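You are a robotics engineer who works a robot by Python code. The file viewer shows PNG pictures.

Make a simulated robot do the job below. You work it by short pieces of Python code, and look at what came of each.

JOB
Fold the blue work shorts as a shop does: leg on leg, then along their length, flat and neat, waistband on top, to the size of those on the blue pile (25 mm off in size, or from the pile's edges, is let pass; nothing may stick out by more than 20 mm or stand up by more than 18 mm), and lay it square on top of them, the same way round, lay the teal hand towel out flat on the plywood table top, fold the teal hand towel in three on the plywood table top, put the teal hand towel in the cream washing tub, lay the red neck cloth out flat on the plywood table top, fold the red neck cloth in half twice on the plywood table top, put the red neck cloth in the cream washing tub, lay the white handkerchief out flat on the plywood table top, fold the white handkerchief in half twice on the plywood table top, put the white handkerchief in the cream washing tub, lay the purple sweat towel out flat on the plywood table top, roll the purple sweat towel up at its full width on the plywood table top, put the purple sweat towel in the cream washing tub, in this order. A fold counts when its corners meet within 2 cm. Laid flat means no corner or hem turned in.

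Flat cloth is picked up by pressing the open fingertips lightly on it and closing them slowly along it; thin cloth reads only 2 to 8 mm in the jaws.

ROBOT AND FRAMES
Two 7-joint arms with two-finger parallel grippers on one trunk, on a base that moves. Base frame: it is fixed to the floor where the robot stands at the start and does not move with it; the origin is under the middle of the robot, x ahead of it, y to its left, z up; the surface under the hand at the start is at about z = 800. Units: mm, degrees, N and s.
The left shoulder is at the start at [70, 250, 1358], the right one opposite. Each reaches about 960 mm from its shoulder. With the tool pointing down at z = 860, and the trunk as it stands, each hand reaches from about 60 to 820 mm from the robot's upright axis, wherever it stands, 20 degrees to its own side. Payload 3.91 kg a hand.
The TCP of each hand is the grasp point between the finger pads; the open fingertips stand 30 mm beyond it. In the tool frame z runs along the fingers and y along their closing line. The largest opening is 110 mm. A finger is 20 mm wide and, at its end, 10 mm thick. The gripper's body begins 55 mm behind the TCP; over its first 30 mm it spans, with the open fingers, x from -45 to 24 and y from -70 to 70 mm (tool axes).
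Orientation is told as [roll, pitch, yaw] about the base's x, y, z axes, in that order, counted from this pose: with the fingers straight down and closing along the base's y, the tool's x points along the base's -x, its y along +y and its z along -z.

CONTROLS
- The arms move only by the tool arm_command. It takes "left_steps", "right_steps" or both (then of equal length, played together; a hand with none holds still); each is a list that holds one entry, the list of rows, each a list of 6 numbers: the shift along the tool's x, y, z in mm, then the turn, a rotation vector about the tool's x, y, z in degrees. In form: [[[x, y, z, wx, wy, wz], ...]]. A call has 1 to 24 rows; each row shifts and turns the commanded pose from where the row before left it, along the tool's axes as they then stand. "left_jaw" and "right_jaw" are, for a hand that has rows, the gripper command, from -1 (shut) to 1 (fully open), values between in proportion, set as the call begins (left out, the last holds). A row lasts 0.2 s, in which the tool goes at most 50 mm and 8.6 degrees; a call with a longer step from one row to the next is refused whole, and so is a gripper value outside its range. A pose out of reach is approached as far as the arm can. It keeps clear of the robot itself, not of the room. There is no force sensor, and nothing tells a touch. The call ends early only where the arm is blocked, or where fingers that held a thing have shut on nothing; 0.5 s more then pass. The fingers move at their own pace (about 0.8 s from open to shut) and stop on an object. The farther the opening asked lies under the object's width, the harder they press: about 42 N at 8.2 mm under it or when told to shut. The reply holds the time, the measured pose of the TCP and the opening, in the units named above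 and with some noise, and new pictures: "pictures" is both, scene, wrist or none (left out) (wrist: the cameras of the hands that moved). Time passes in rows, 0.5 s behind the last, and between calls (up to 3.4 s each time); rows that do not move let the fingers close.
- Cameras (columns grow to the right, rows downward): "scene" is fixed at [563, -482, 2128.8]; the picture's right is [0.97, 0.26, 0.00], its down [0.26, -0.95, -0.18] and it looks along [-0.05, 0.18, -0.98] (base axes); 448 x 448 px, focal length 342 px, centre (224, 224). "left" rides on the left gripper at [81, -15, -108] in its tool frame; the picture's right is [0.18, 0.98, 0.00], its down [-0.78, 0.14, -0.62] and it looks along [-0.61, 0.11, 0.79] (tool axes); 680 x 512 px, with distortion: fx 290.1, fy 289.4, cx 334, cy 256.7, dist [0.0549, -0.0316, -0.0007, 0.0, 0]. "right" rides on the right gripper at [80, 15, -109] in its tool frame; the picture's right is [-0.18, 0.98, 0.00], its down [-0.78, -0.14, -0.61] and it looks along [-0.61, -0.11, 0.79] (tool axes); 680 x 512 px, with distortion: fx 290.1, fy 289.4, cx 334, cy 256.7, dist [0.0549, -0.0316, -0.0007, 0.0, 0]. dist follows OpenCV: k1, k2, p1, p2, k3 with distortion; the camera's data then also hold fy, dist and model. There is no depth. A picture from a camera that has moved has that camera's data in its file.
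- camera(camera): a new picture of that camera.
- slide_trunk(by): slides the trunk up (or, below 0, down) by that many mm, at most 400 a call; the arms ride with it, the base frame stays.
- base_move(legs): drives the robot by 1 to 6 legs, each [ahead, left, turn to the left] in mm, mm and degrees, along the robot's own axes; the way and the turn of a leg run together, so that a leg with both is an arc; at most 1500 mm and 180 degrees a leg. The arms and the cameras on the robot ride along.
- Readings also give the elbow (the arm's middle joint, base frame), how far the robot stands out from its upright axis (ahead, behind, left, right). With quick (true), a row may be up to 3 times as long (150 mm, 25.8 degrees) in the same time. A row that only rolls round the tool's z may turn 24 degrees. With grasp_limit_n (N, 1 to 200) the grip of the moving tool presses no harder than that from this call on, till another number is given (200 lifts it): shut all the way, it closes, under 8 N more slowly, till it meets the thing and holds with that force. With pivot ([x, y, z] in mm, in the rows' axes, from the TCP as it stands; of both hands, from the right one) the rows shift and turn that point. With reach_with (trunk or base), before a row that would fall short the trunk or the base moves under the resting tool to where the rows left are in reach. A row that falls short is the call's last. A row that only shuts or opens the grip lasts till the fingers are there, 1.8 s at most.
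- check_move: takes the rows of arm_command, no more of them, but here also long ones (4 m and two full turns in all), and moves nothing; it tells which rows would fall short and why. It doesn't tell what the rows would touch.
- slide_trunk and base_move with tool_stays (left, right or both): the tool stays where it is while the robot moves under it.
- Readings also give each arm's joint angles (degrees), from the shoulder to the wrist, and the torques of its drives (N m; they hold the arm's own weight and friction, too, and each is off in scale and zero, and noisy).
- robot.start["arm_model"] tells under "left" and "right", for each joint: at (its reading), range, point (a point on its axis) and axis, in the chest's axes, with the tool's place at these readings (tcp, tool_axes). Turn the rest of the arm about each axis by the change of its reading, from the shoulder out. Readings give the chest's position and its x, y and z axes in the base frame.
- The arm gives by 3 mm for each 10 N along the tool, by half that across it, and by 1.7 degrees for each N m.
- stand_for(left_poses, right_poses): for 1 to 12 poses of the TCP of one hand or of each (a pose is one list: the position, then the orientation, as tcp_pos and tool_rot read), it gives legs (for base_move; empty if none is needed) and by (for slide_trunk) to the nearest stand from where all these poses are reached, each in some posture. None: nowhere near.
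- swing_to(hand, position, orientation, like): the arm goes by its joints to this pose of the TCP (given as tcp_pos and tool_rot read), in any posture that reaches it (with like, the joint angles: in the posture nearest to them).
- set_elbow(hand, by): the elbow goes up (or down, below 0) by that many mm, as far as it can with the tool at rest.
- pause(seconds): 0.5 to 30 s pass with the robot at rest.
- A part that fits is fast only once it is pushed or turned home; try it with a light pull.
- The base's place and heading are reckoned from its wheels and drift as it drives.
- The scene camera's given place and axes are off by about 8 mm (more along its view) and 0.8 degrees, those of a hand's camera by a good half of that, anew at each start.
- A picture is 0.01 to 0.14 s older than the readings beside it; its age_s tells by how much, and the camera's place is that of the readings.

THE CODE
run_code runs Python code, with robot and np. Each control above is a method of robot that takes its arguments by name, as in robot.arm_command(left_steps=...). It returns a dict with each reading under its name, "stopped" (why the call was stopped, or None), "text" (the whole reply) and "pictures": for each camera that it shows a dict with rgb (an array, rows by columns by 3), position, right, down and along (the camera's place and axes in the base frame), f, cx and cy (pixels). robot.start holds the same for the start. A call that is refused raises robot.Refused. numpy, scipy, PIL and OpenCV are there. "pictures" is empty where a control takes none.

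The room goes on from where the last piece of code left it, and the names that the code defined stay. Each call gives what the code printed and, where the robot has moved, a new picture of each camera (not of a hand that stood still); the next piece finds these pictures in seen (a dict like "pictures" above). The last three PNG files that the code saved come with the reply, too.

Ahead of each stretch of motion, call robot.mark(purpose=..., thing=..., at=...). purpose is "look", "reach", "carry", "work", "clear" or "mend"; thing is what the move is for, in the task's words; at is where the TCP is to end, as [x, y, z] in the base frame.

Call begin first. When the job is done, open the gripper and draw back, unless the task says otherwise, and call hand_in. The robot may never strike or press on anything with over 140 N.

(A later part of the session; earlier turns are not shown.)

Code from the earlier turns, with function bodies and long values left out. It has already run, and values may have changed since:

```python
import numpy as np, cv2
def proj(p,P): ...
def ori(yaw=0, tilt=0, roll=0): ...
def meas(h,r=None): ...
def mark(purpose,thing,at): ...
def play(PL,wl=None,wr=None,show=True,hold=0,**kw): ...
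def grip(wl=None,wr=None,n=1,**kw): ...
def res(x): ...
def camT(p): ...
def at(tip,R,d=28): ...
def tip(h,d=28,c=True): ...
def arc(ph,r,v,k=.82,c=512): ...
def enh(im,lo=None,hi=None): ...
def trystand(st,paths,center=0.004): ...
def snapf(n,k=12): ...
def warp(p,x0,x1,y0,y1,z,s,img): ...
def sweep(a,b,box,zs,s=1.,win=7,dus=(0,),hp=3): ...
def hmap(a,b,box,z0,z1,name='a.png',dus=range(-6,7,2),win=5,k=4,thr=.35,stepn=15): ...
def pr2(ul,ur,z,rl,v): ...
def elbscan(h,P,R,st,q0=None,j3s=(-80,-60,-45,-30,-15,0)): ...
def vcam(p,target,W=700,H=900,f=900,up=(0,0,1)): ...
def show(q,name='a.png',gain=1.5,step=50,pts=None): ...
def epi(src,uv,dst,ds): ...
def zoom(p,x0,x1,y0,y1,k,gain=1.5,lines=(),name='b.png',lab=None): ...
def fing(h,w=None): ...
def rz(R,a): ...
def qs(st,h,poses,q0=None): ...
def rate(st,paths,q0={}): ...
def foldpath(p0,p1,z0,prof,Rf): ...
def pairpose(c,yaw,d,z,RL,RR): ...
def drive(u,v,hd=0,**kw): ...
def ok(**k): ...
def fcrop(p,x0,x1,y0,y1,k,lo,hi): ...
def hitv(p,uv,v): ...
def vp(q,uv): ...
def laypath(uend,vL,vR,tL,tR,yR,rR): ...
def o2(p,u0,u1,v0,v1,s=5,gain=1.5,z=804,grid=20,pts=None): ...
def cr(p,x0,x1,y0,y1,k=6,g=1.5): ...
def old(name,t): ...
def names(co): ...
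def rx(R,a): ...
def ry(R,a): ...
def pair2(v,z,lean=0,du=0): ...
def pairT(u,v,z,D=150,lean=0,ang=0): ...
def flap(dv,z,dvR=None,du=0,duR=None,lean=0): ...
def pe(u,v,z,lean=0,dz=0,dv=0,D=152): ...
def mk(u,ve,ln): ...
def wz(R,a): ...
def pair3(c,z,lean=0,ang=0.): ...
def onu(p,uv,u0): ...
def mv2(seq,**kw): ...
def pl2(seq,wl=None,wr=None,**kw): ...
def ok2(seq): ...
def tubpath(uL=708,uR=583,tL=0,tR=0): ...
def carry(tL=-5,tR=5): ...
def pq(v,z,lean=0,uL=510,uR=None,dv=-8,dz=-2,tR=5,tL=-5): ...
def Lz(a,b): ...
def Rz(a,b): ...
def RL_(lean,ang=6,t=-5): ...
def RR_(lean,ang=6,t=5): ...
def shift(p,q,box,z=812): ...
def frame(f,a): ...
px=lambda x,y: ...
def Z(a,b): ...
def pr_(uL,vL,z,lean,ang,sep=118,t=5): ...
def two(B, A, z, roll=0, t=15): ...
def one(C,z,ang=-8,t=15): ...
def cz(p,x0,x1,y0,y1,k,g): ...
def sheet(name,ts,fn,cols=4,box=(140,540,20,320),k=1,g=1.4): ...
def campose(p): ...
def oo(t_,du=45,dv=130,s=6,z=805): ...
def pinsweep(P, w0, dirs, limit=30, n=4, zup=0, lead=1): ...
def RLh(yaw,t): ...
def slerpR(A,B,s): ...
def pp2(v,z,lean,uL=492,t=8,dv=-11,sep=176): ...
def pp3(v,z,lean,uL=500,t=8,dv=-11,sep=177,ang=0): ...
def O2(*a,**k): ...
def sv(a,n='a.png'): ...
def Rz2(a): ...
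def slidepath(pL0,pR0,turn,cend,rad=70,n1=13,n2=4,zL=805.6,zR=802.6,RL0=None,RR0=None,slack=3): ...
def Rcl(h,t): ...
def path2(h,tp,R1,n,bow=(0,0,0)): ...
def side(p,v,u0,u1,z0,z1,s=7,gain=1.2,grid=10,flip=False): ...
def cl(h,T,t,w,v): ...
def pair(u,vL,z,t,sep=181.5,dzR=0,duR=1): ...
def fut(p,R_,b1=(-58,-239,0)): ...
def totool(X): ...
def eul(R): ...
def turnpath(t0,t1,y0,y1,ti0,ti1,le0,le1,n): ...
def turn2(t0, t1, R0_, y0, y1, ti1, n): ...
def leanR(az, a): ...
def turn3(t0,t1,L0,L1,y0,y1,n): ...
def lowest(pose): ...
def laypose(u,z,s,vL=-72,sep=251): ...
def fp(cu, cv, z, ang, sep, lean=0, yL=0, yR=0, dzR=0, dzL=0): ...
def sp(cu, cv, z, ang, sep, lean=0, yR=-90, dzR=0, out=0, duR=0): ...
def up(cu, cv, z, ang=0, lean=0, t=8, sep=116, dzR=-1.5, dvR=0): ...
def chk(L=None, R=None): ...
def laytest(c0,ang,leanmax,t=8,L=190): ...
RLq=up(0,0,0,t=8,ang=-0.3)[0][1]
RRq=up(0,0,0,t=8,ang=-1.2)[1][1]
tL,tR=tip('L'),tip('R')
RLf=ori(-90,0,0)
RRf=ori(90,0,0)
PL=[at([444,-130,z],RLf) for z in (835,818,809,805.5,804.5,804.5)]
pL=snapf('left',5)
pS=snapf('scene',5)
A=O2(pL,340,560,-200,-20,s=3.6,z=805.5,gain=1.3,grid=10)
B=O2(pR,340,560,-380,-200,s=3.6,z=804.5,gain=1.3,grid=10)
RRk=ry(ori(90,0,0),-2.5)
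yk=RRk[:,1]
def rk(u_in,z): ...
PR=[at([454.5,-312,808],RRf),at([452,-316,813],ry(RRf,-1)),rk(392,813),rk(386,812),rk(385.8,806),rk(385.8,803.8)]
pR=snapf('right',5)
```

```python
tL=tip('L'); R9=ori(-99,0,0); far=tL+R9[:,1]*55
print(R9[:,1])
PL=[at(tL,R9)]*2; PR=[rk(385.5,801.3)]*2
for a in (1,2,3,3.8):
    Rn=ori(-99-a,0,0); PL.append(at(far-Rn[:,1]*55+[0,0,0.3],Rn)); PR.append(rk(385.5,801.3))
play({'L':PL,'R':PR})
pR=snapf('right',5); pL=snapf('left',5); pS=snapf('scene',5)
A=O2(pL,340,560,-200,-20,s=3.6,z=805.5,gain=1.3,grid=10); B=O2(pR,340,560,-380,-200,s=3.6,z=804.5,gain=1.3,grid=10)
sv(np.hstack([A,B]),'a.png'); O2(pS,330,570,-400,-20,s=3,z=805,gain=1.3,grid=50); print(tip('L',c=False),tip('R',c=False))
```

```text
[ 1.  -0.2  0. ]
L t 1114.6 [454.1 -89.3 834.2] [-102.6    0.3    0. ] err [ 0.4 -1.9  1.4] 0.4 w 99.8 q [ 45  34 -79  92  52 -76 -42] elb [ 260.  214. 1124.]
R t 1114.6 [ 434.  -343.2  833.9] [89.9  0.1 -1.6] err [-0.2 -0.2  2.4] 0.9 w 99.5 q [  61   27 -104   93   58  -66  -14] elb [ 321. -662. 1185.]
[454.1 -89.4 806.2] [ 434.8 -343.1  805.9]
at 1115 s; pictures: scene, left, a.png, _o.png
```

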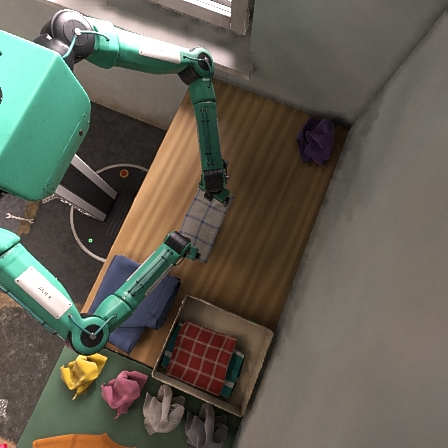

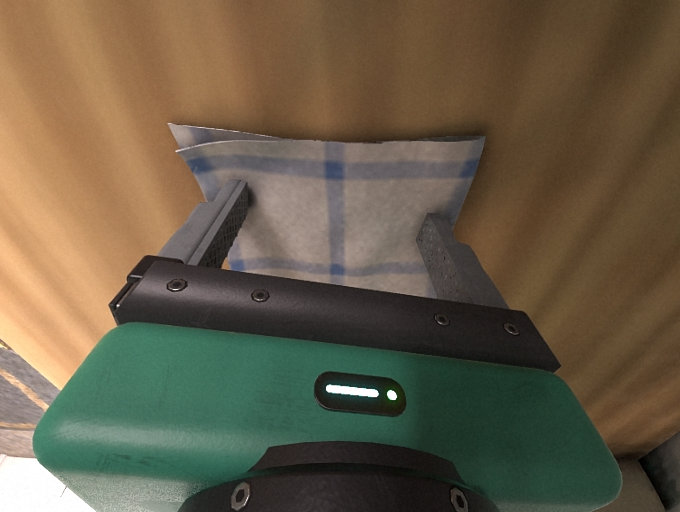

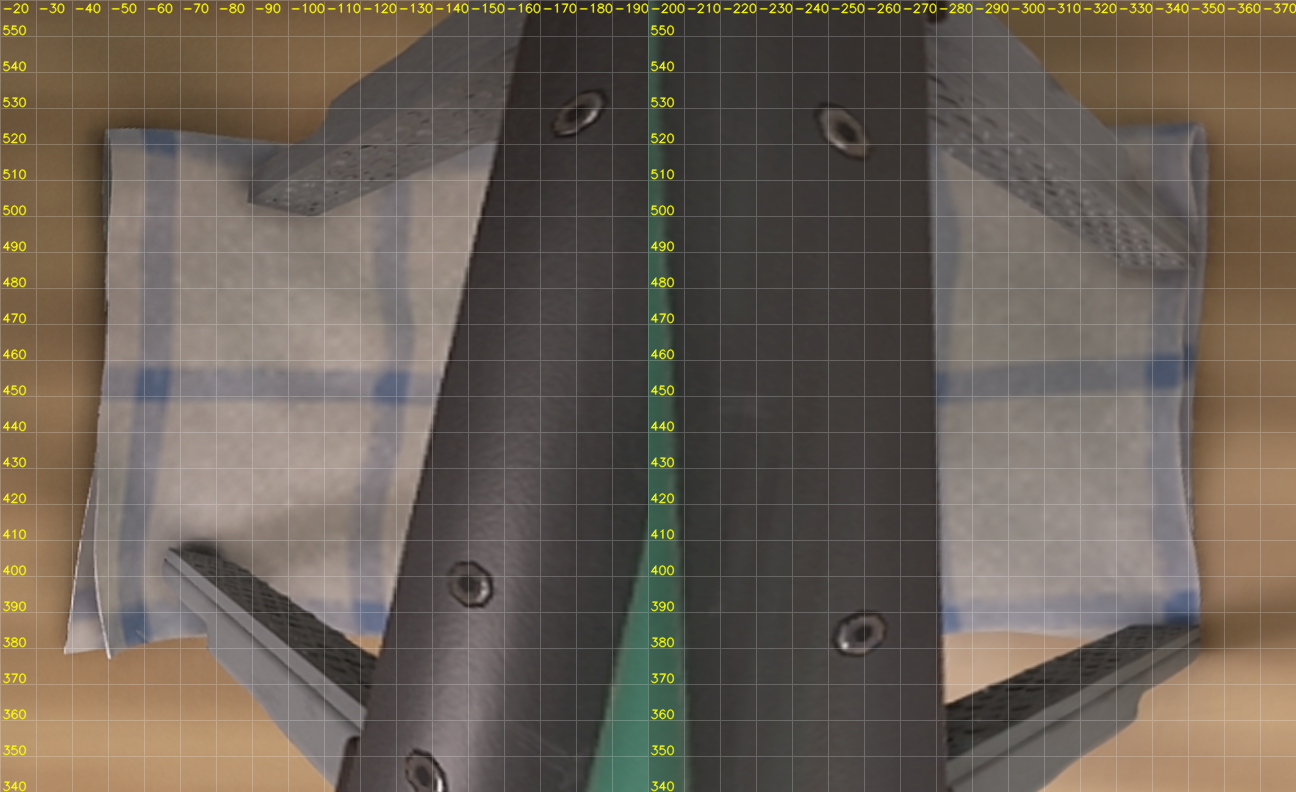

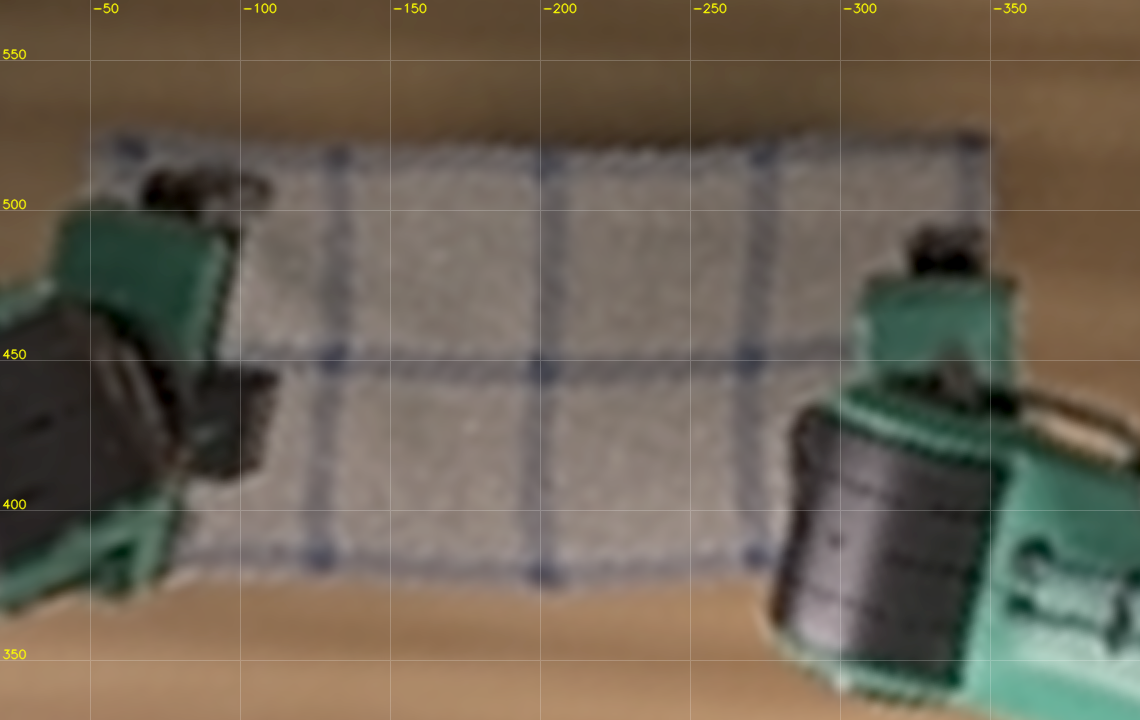

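```python
def up2(uL,vL,zL,uR,vR,zR,lean=0,tL=5,tR=45,ang=0):
    return at([uL,vL,zL],wz(rx(ry(ori(-180,0,0),tL),lean),ang)),at([uR,vR,zR],wz(rx(ry(ori(0,0,0),-tR),lean),ang))
seq=[up2(508,-197,850,392,-200,850),up2(508,-197,804,396,-200,808),up2(508,-197,900,396,-200,904)]
for du in (0,50):
    s2=seq+[up2(508+du/2,-290,950,396+du/2,-293,954),up2(508+du,-385,950,396+du,-388,954)]+[up2(508+du,v,z,396+du,v-3,z+4,l) for v,z,l in((-365,915,0),(-300,900,-8),(-260,865,-18),(-230,835,-28),(-205,820,-33))]
    print(du,chk(L=[s[0] for s in s2],R=[s[1] for s in s2])[:500])
```

```text
0 every row is in reach
50 every row is in reach
at 1115 s; pictures: scene
```

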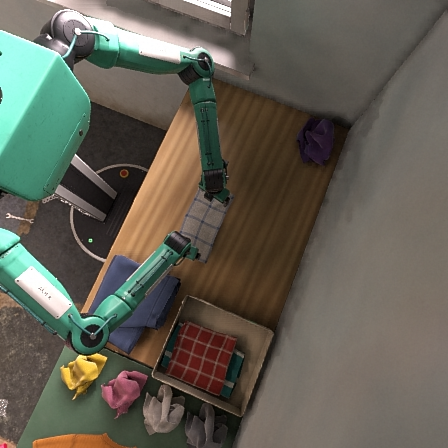

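```python
mark('reach','white handkerchief',[508,-197,804])
tL,tR=tip('L'),tip('R'); RLn=PL[-1][1]
PL=[at(tL+[0,0,5],RLn),at(tL+[0,0,16],RLn)]; PR=[at(tR+[0,0,7],RRk),at(tR+[0,0,20],RRk)]
play({'L':PL,'R':PR})
a,b=up2(500,-197,852,388,-202,845)
PL=path2('L',[500,-197,852],a[1],17,bow=(50,25,20)); PR=path2('R',[388,-202,845],b[1],17,bow=(-40,-20,35))
if ok(L=PL,R=PR): play({'L':PL,'R':PR},96,96)
pR=snapf('right',6); pL=snapf('left',6); pS=snapf('scene',6)
A=O2(pL,340,560,-380,-10,s=3.4,z=805.5,gain=1.3,grid=10); sv(A,'a.png'); B=O2(pR,340,560,-380,-10,s=3.4,z=804,gain=1.3,grid=10)
```

```text
L t 1115.6 [454.4 -88.1 848.5] [-102.7    0.2    0. ] err [ 0.7 -0.7 -0.3] 0.2 w 99.8 q [ 46  35 -80  95  53 -77 -41] elb [ 265.  219. 1133.]
R t 1115.6 [ 433.9 -343.7  851.4] [90.   0.2 -2.3] err [-0.4 -0.7 -0.1] 0.3 w 99.8 q [  62   28 -104   96   58  -67  -13] elb [ 322. -669. 1193.]
14 rows: every row is in reach
L t 1119.7 [ 502.1 -198.3  880.1] [180.    4.9  -0.2] err [-0.4 -1.3  0.2] 0.2 w 96.0 q [  58   19  -88   80   66  -79 -116] elb [ 344.  117. 1164.]
R t 1119.7 [ 367.2 -202.5  864.9] [-0.  44.8  0. ] err [-1.  -0.5  0.1] 0.2 w 95.7 q [ 29  14 -88 102 -15 -87  88] elb [ 198. -571. 1022.]
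at 1120 s; pictures: scene, right, left, a.png, _o.png
```

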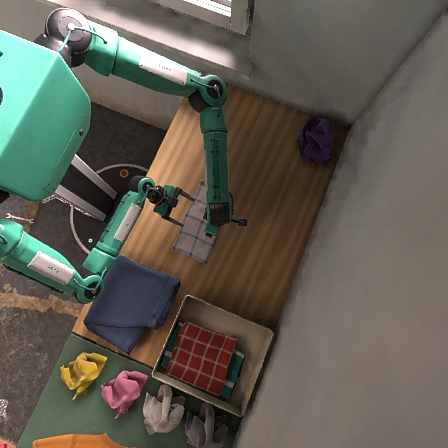

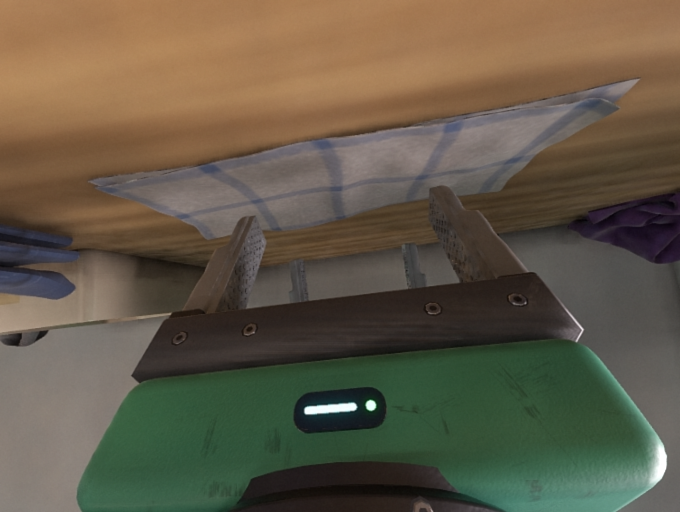

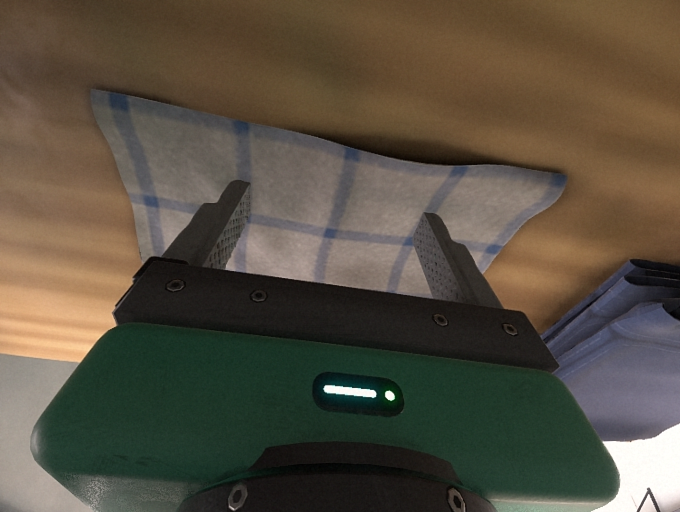

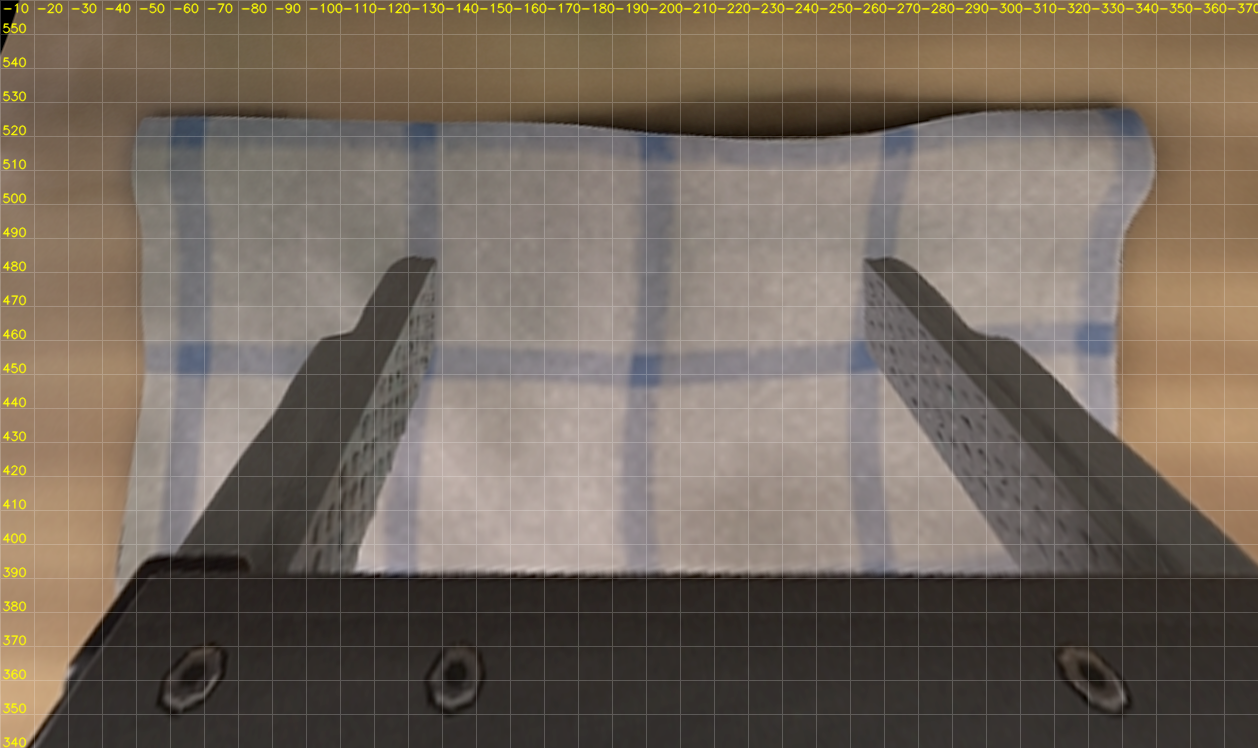

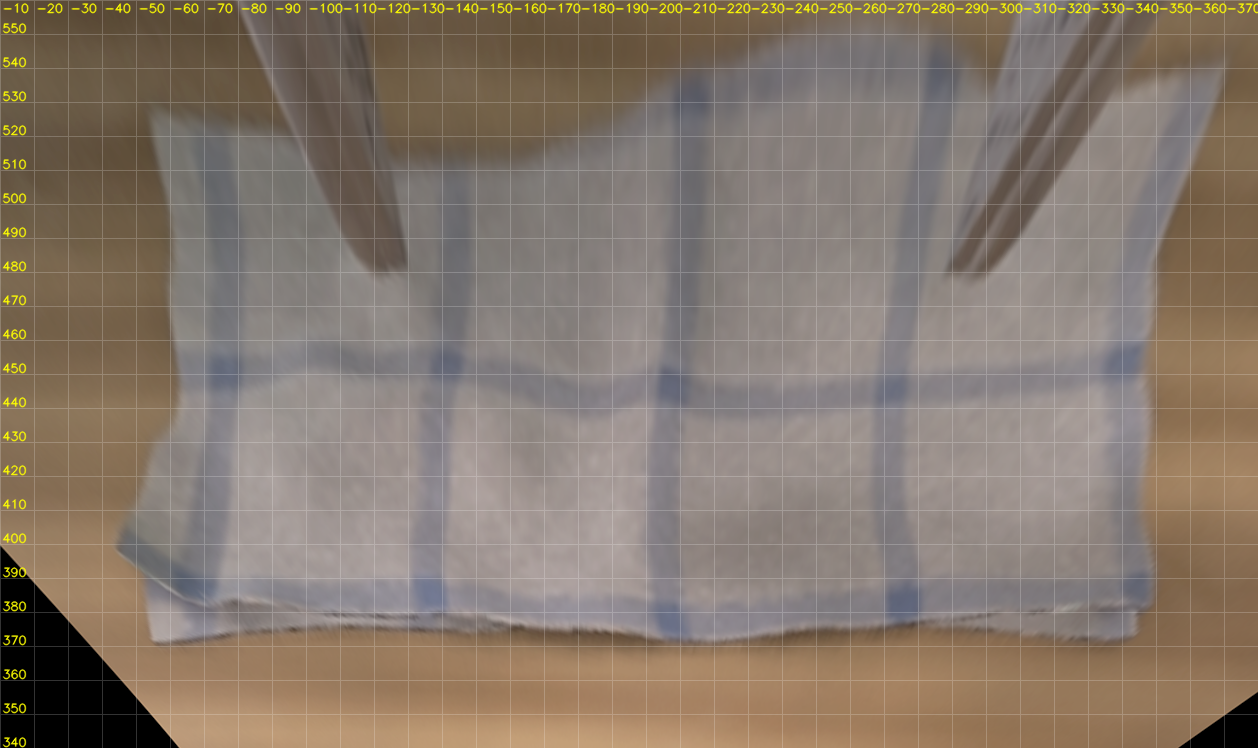

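```python
RLq=up2(0,0,0,0,0,0)[0][1]; RRq=up2(0,0,0,0,0,0)[1][1]
PL=[at([u,-198.7,z],RLq) for u,z in ((499,840),(498,825),(499,815),(503,810),(507,807.5),(508,804),(508,804))]
PR=[at([u,-203.5,z],RRq) for u,z in ((391,838),(394,828),(395,820),(395.5,815),(395.5,812),(395.5,809),(395.5,808))]
if ok(L=PL,R=PR): play({'L':PL,'R':PR})
pR=snapf('right',4); pL=snapf('left',4)
sv(cr(pL,120,560,100,300,3,1.4),'a.png'); sv(cr(pR,120,560,120,300,3,1.2),'b.png'); print(tip('L',c=False),tip('R',c=False))
A=O2(pL,440,560,-380,-10,s=3.4,z=805.5,gain=1.3,grid=10)
```

```text
2 rows: every row is in reach
L t 1121.1 [ 510.2 -200.5  834.8] [-179.9    4.8   -0.2] err [-0.2 -1.8  2.9] 0.3 w 96.0 q [  56   16  -89   72   64  -75 -120] elb [ 338.   96. 1146.]
R t 1121.1 [ 374.2 -203.8  830.3] [ 0.1 45.1 -0.1] err [-1.5 -0.3  2.5] 0.2 w 95.7 q [ 29  14 -89  97 -16 -82  90] elb [ 195. -569. 1019.]
[ 507.9 -200.4  806.9] [ 394.  -203.8  810.5]
at 1121 s; pictures: scene, right, left, a.png, b.png, _o.png
```

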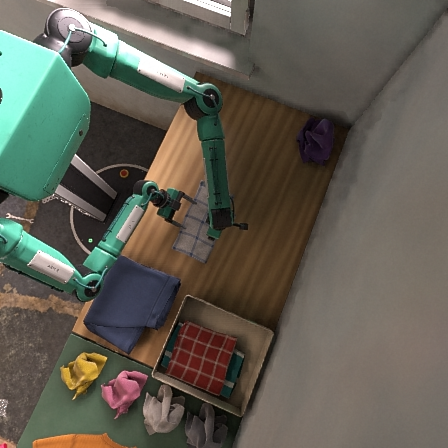

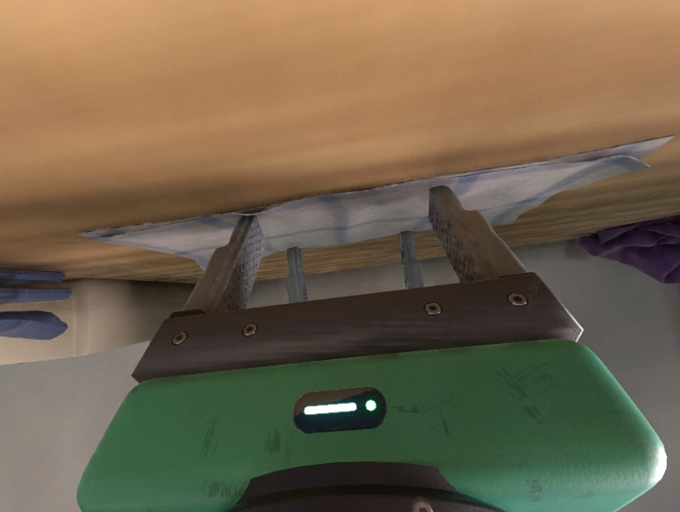

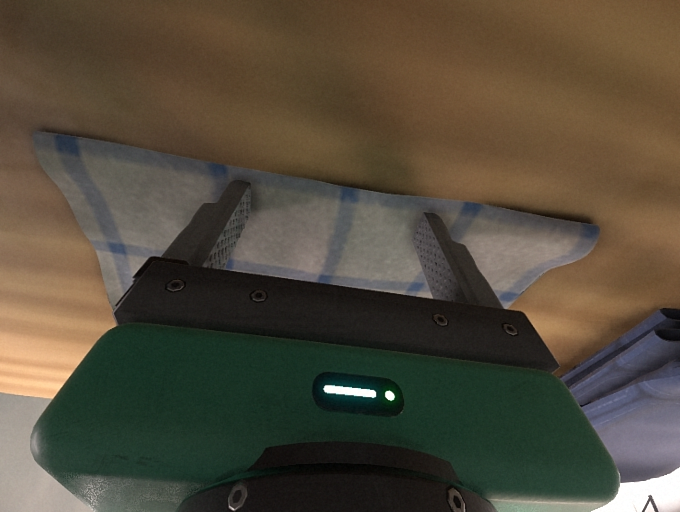

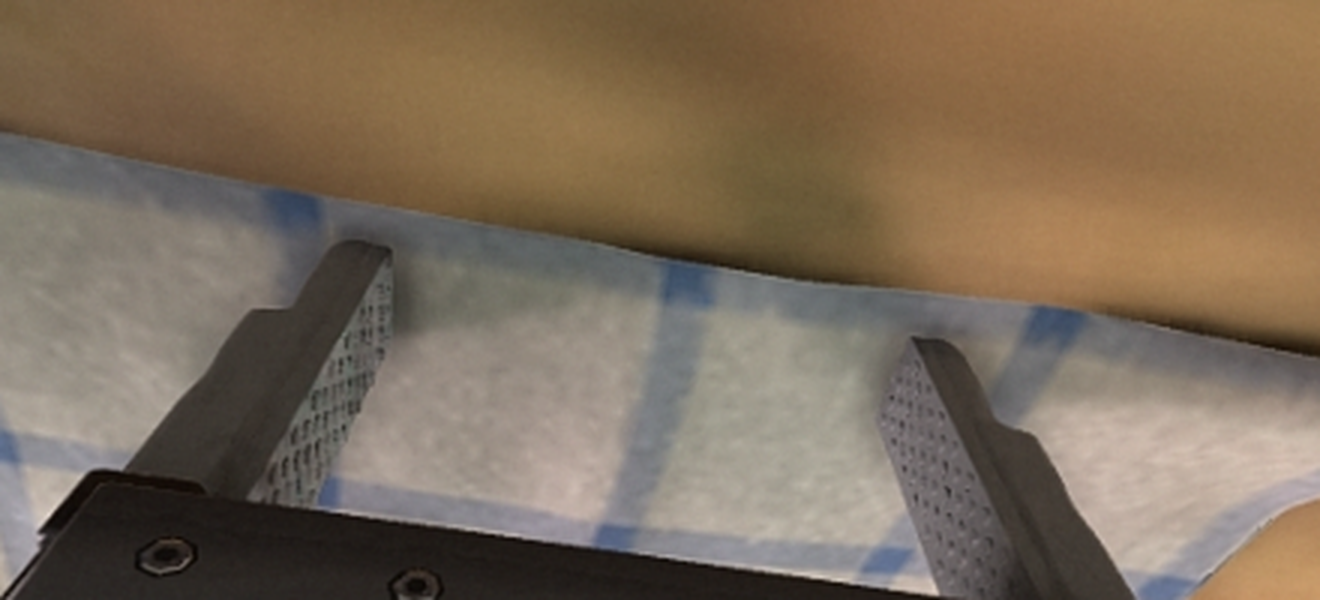

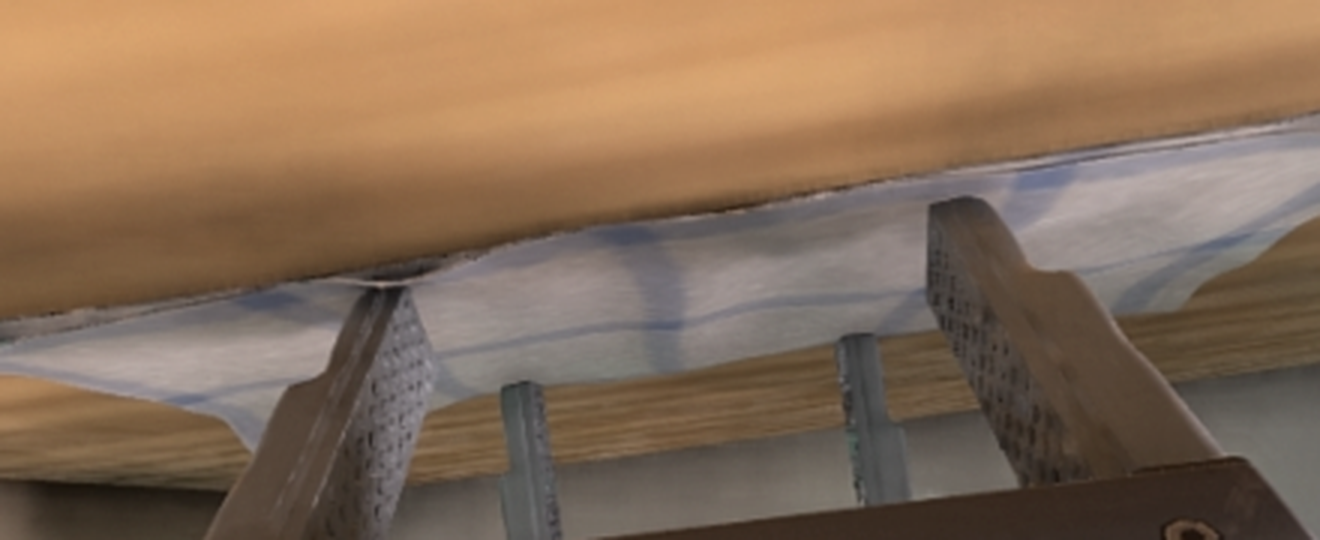

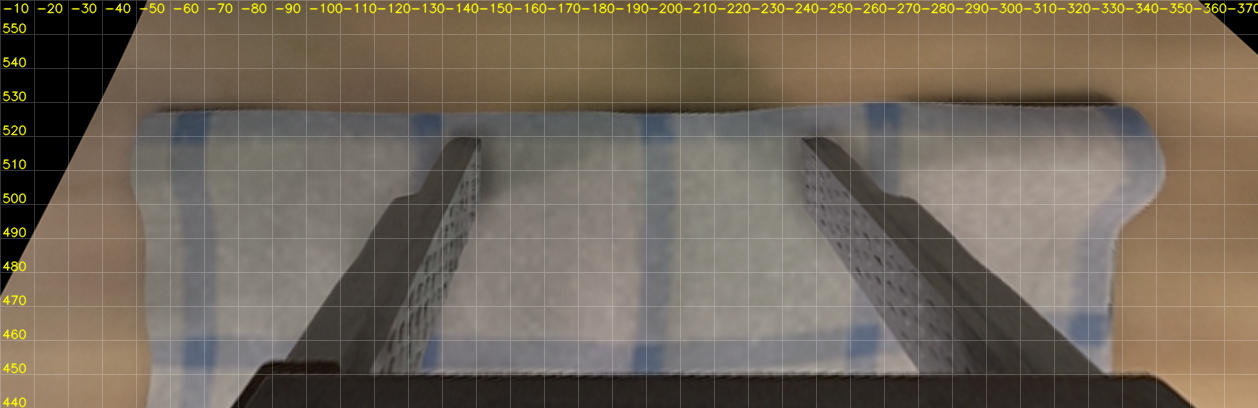

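```python
grip(wl=22,wr=22,n=5,grasp_limit_n=35)
pR=snapf('right',4); pL=snapf('left',4); pS=snapf('scene',5)
sv(cr(pL,100,580,100,300,3,1.4),'a.png'); sv(cr(pR,100,620,120,300,3,1.2),'b.png'); print(tip('L',c=False),tip('R',c=False))
O2(pS,330,570,-400,-20,s=3,z=805,gain=1.3,grid=50)
```

```text
L t 1124.3 [ 510.7 -200.9  834.7] [179.7   5.    0.1] err [ 0.2 -2.2  2.8] 0.3 w 21.8 q [  56   16  -89   72   65  -75 -121] elb [ 338.   96. 1145.]
R t 1124.3 [ 374.1 -203.5  830.1] [ 0.4 45.3  0. ] err [-1.6 -0.   2.3] 0.5 w 21.8 q [ 28  14 -89  97 -17 -82  90] elb [ 194. -568. 1019.]
[ 508.2 -200.9  806.8] [ 394.  -203.4  810.4]
at 1124 s; pictures: scene, right, left, a.png, b.png, _o.png
```

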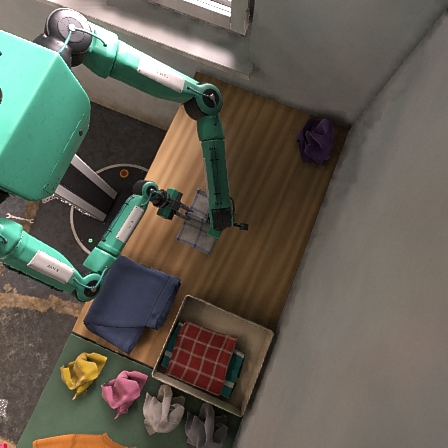

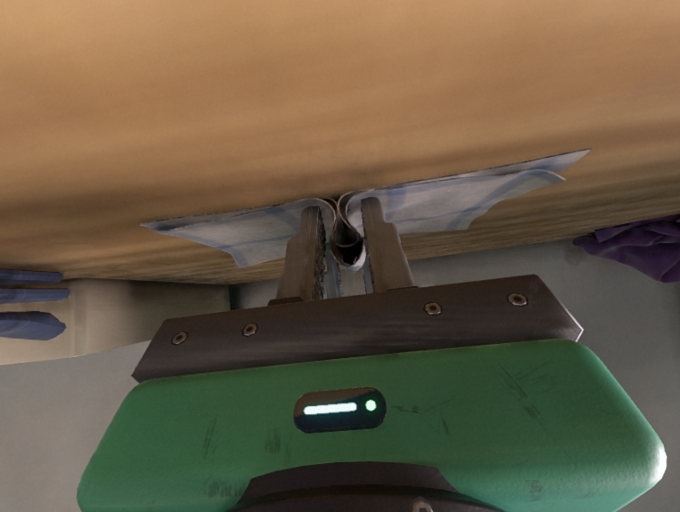

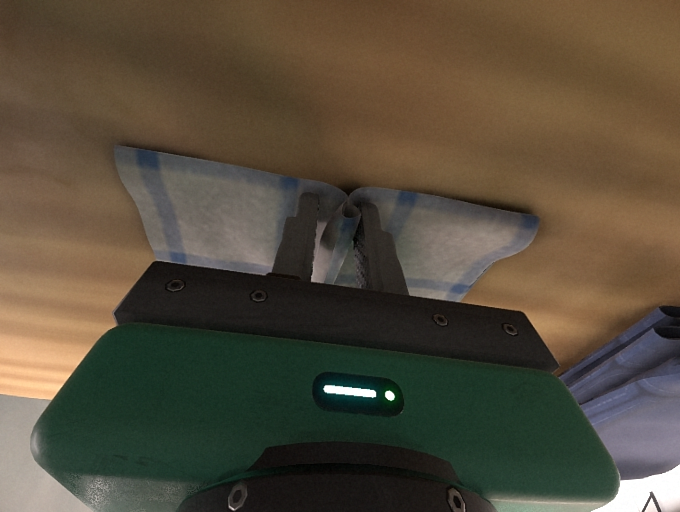

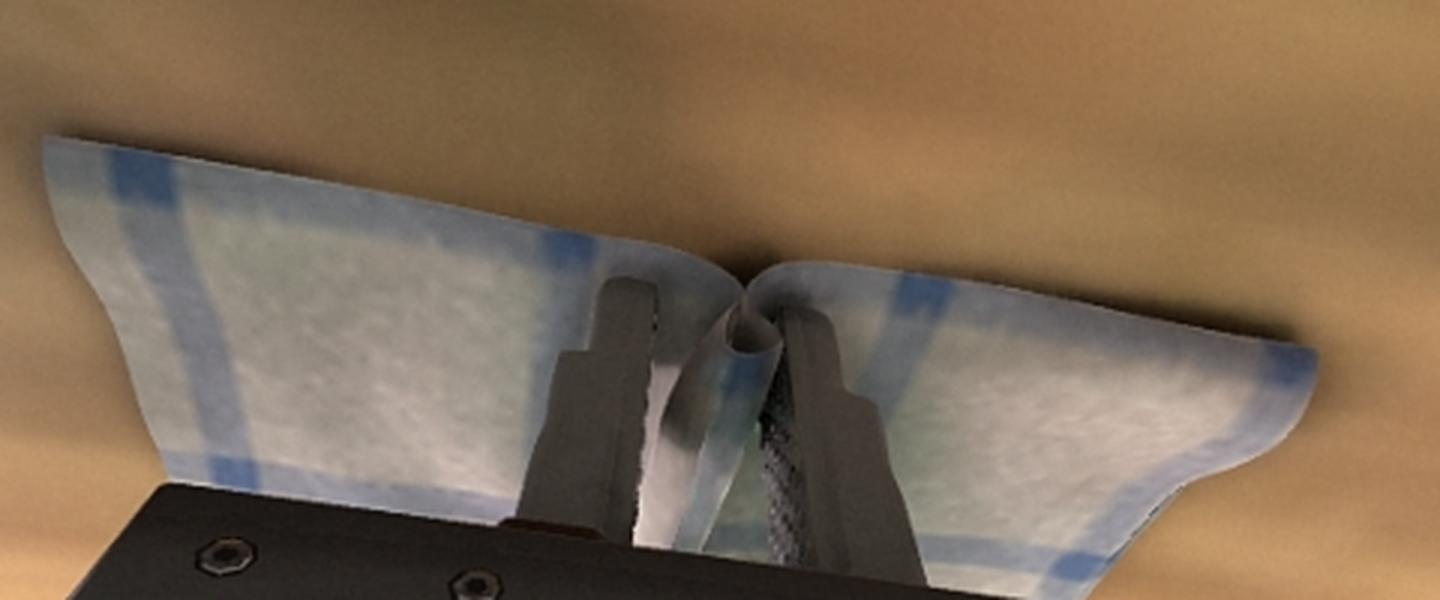

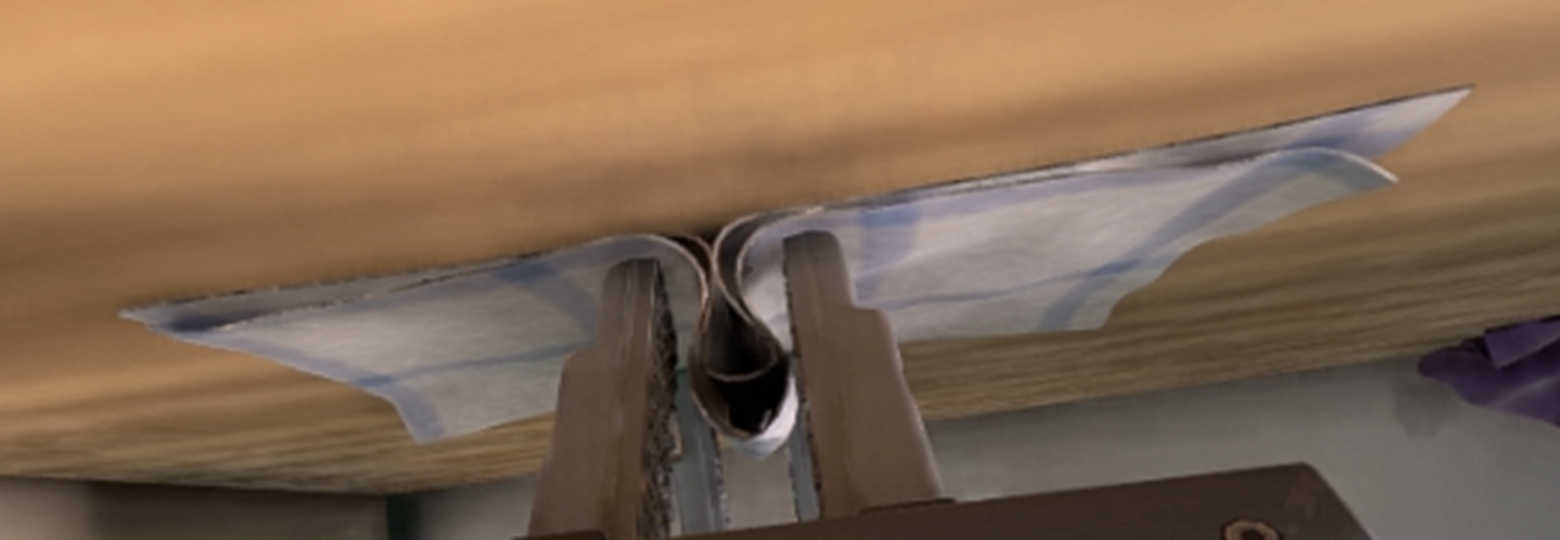

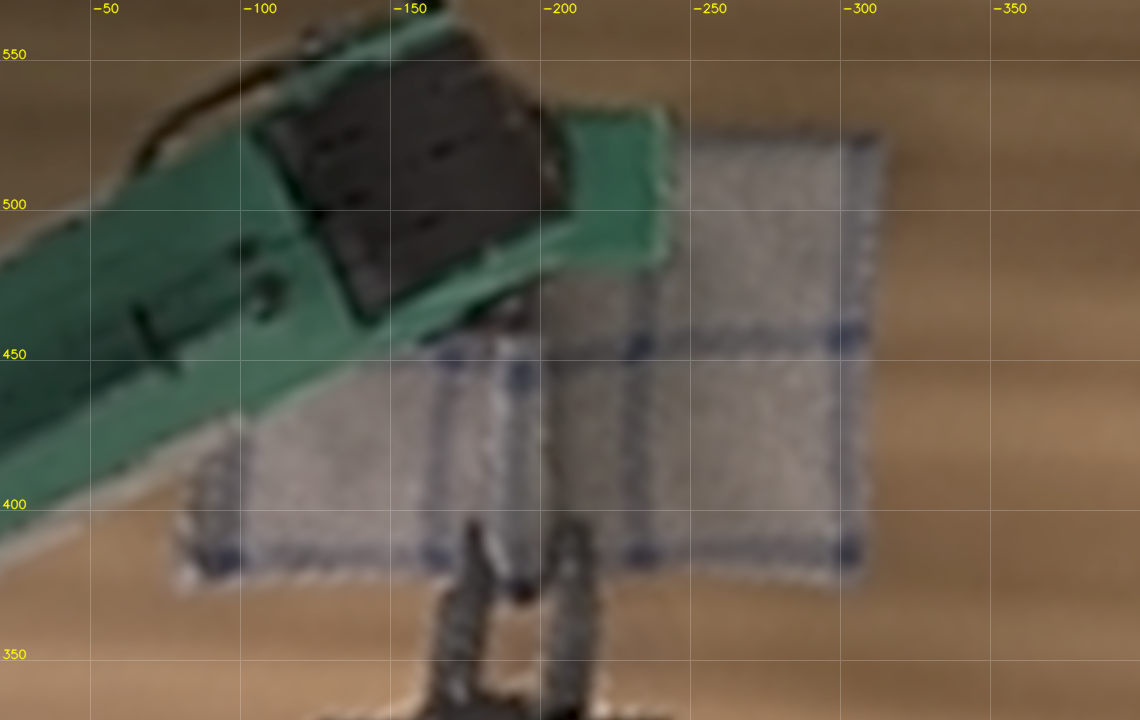

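```python
pR=snapf('right',10); pS=snapf('scene',16)
sv(np.hstack([cr(pR,130,200,205,250,10,1.3),cr(pR,530,600,140,185,10,1.3)]),'b.png')
sv(cr(pR,290,400,175,285,9,1.5),'a.png')
O2(pS,350,470,-330,-60,s=5,z=805,gain=1.4,grid=10)
P,Rr=meas('R')
for y in (-11,11): print(proj(pR,P+Rr@np.array([10,y,30])))
print(pR['position'])
```

```text
[318.8 204.4]
[358.7 198. ]
[ 235.2 -194.   851.4]
at 1124 s; pictures: b.png, a.png, _o.png
```

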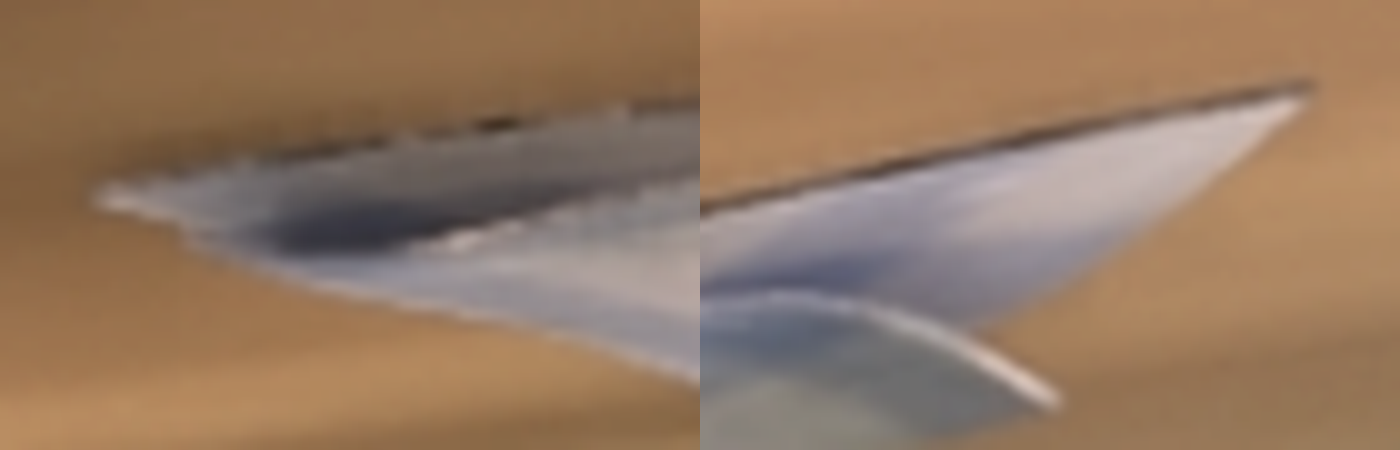

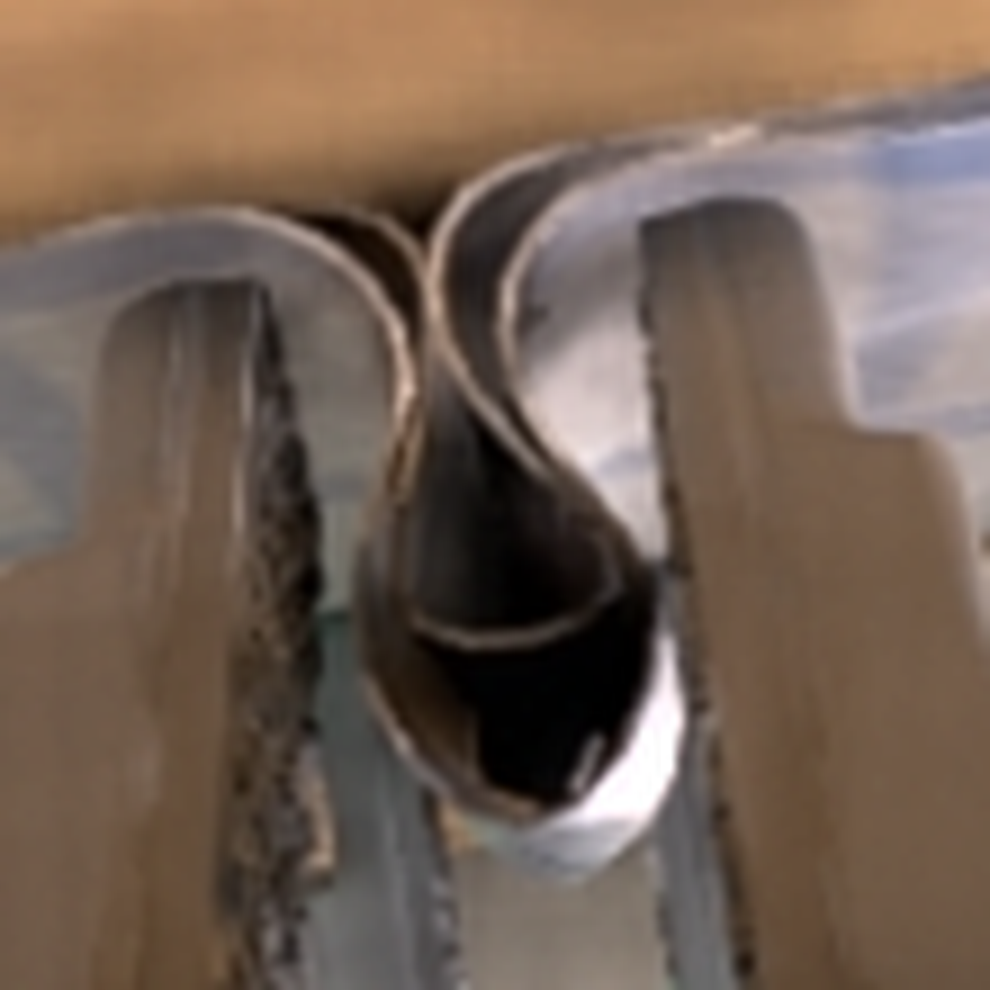

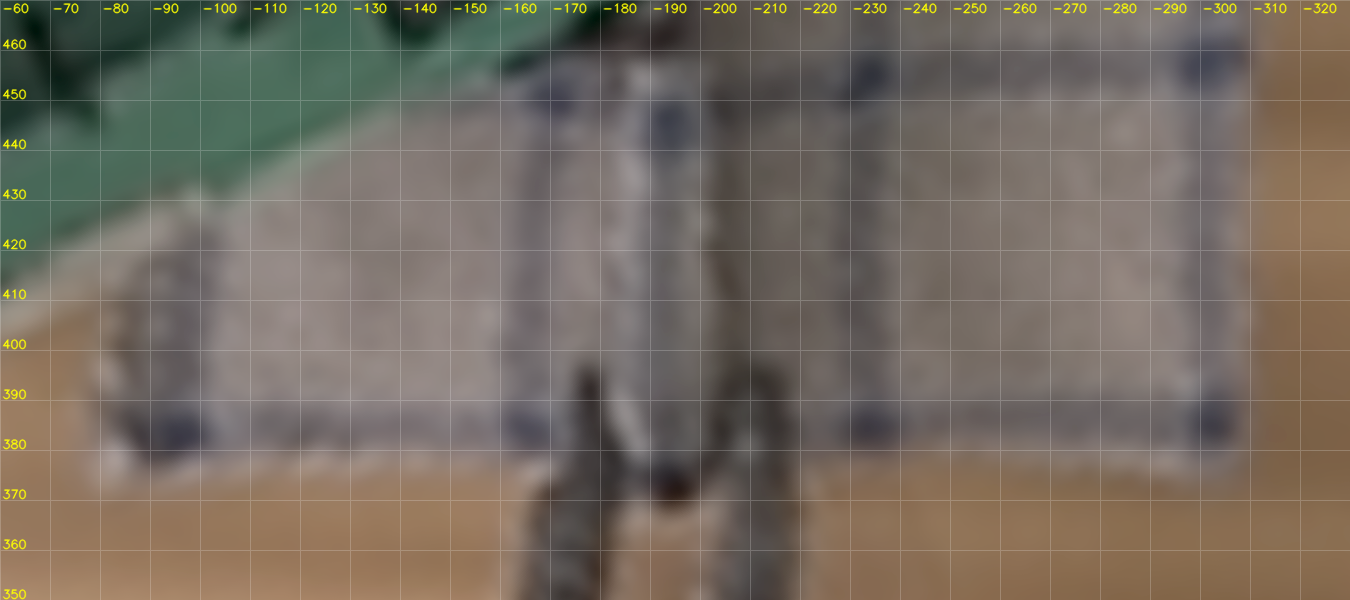

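```python
tr=np.array([389.5,-203.5,808.3])
PR=[at([395.5,-203.5,811],RRq),at([393.5,-203.5,811.8],RRq),at([390.5,-203.5,811.8],RRq),at(tr+[0,0,2],RRq),at(tr,RRq)]
play({'L':[at([508,-198.7,804],RLq)]*5,'R':PR},0,None,grasp_limit_n=35)
pR=snapf('right',3); sv(cr(pR,290,400,175,285,8,1.5),'a.png')
```

```text
L t 1125.6 [ 510.8 -200.5  834.6] [-179.9    4.7    0.1] err [ 0.4 -1.8  2.7] 0.3 w 2.9 q [  56   16  -90   72   65  -74 -120] elb [ 340.   97. 1149.]
R t 1125.6 [ 368.9 -203.8  830.3] [ 0.3 45.2 -0.1] err [-0.8 -0.3  2.2] 0.4 w 21.8 q [ 28  14 -89  97 -17 -83  90] elb [ 191. -569. 1017.]
at 1126 s; pictures: scene, right, left, a.png
```

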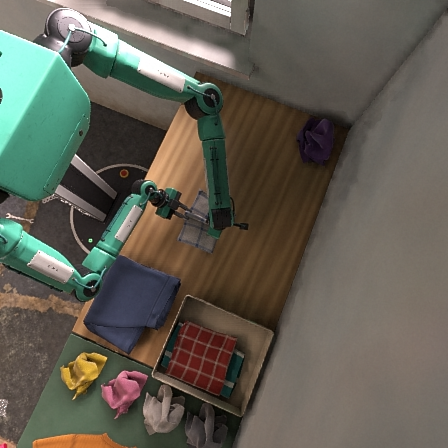

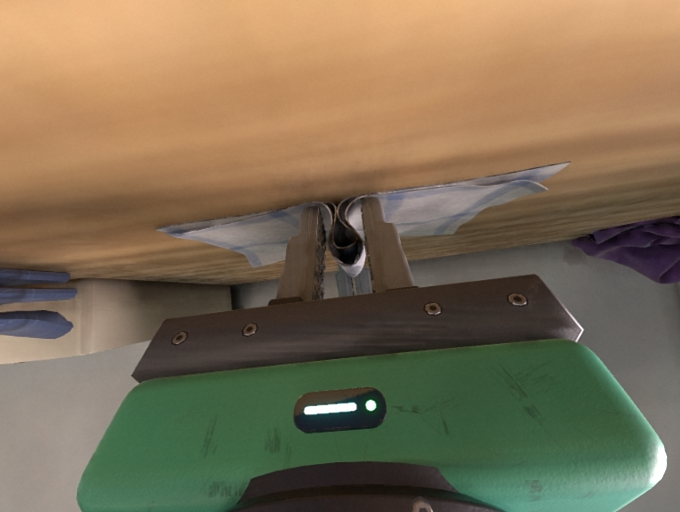

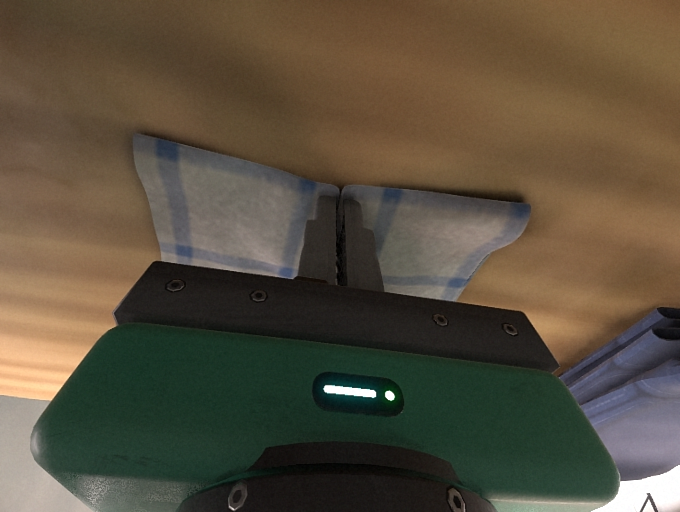

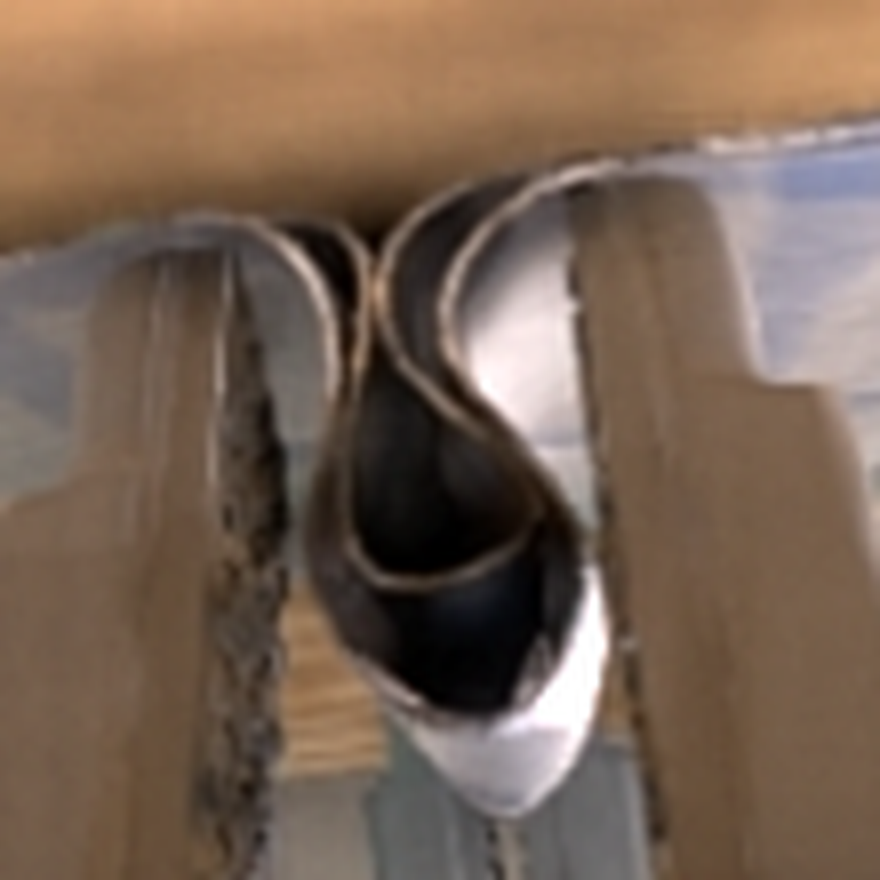

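```python
play({'R':[at(tr+[1.5,0,0.5],RRq)]*5},None,0,grasp_limit_n=35)
pR=snapf('right',6); pS=snapf('scene',16); sv(cr(pR,290,400,175,305,7,1.5),'a.png'); sv(cr(pR,130,600,140,260,3,1.3),'b.png')
O2(pS,350,540,-330,-60,s=5,z=805,gain=1.4,grid=10)
```

```text
R t 1126.7 [ 369.6 -203.4  830.3] [ 0.3 45.3  0.1] err [-1.6  0.1  1.7] 0.5 w 2.9 q [ 28  14 -89  97 -17 -82  90] elb [ 191. -569. 1017.]
at 1127 s; pictures: scene, right, a.png, b.png, _o.png
```

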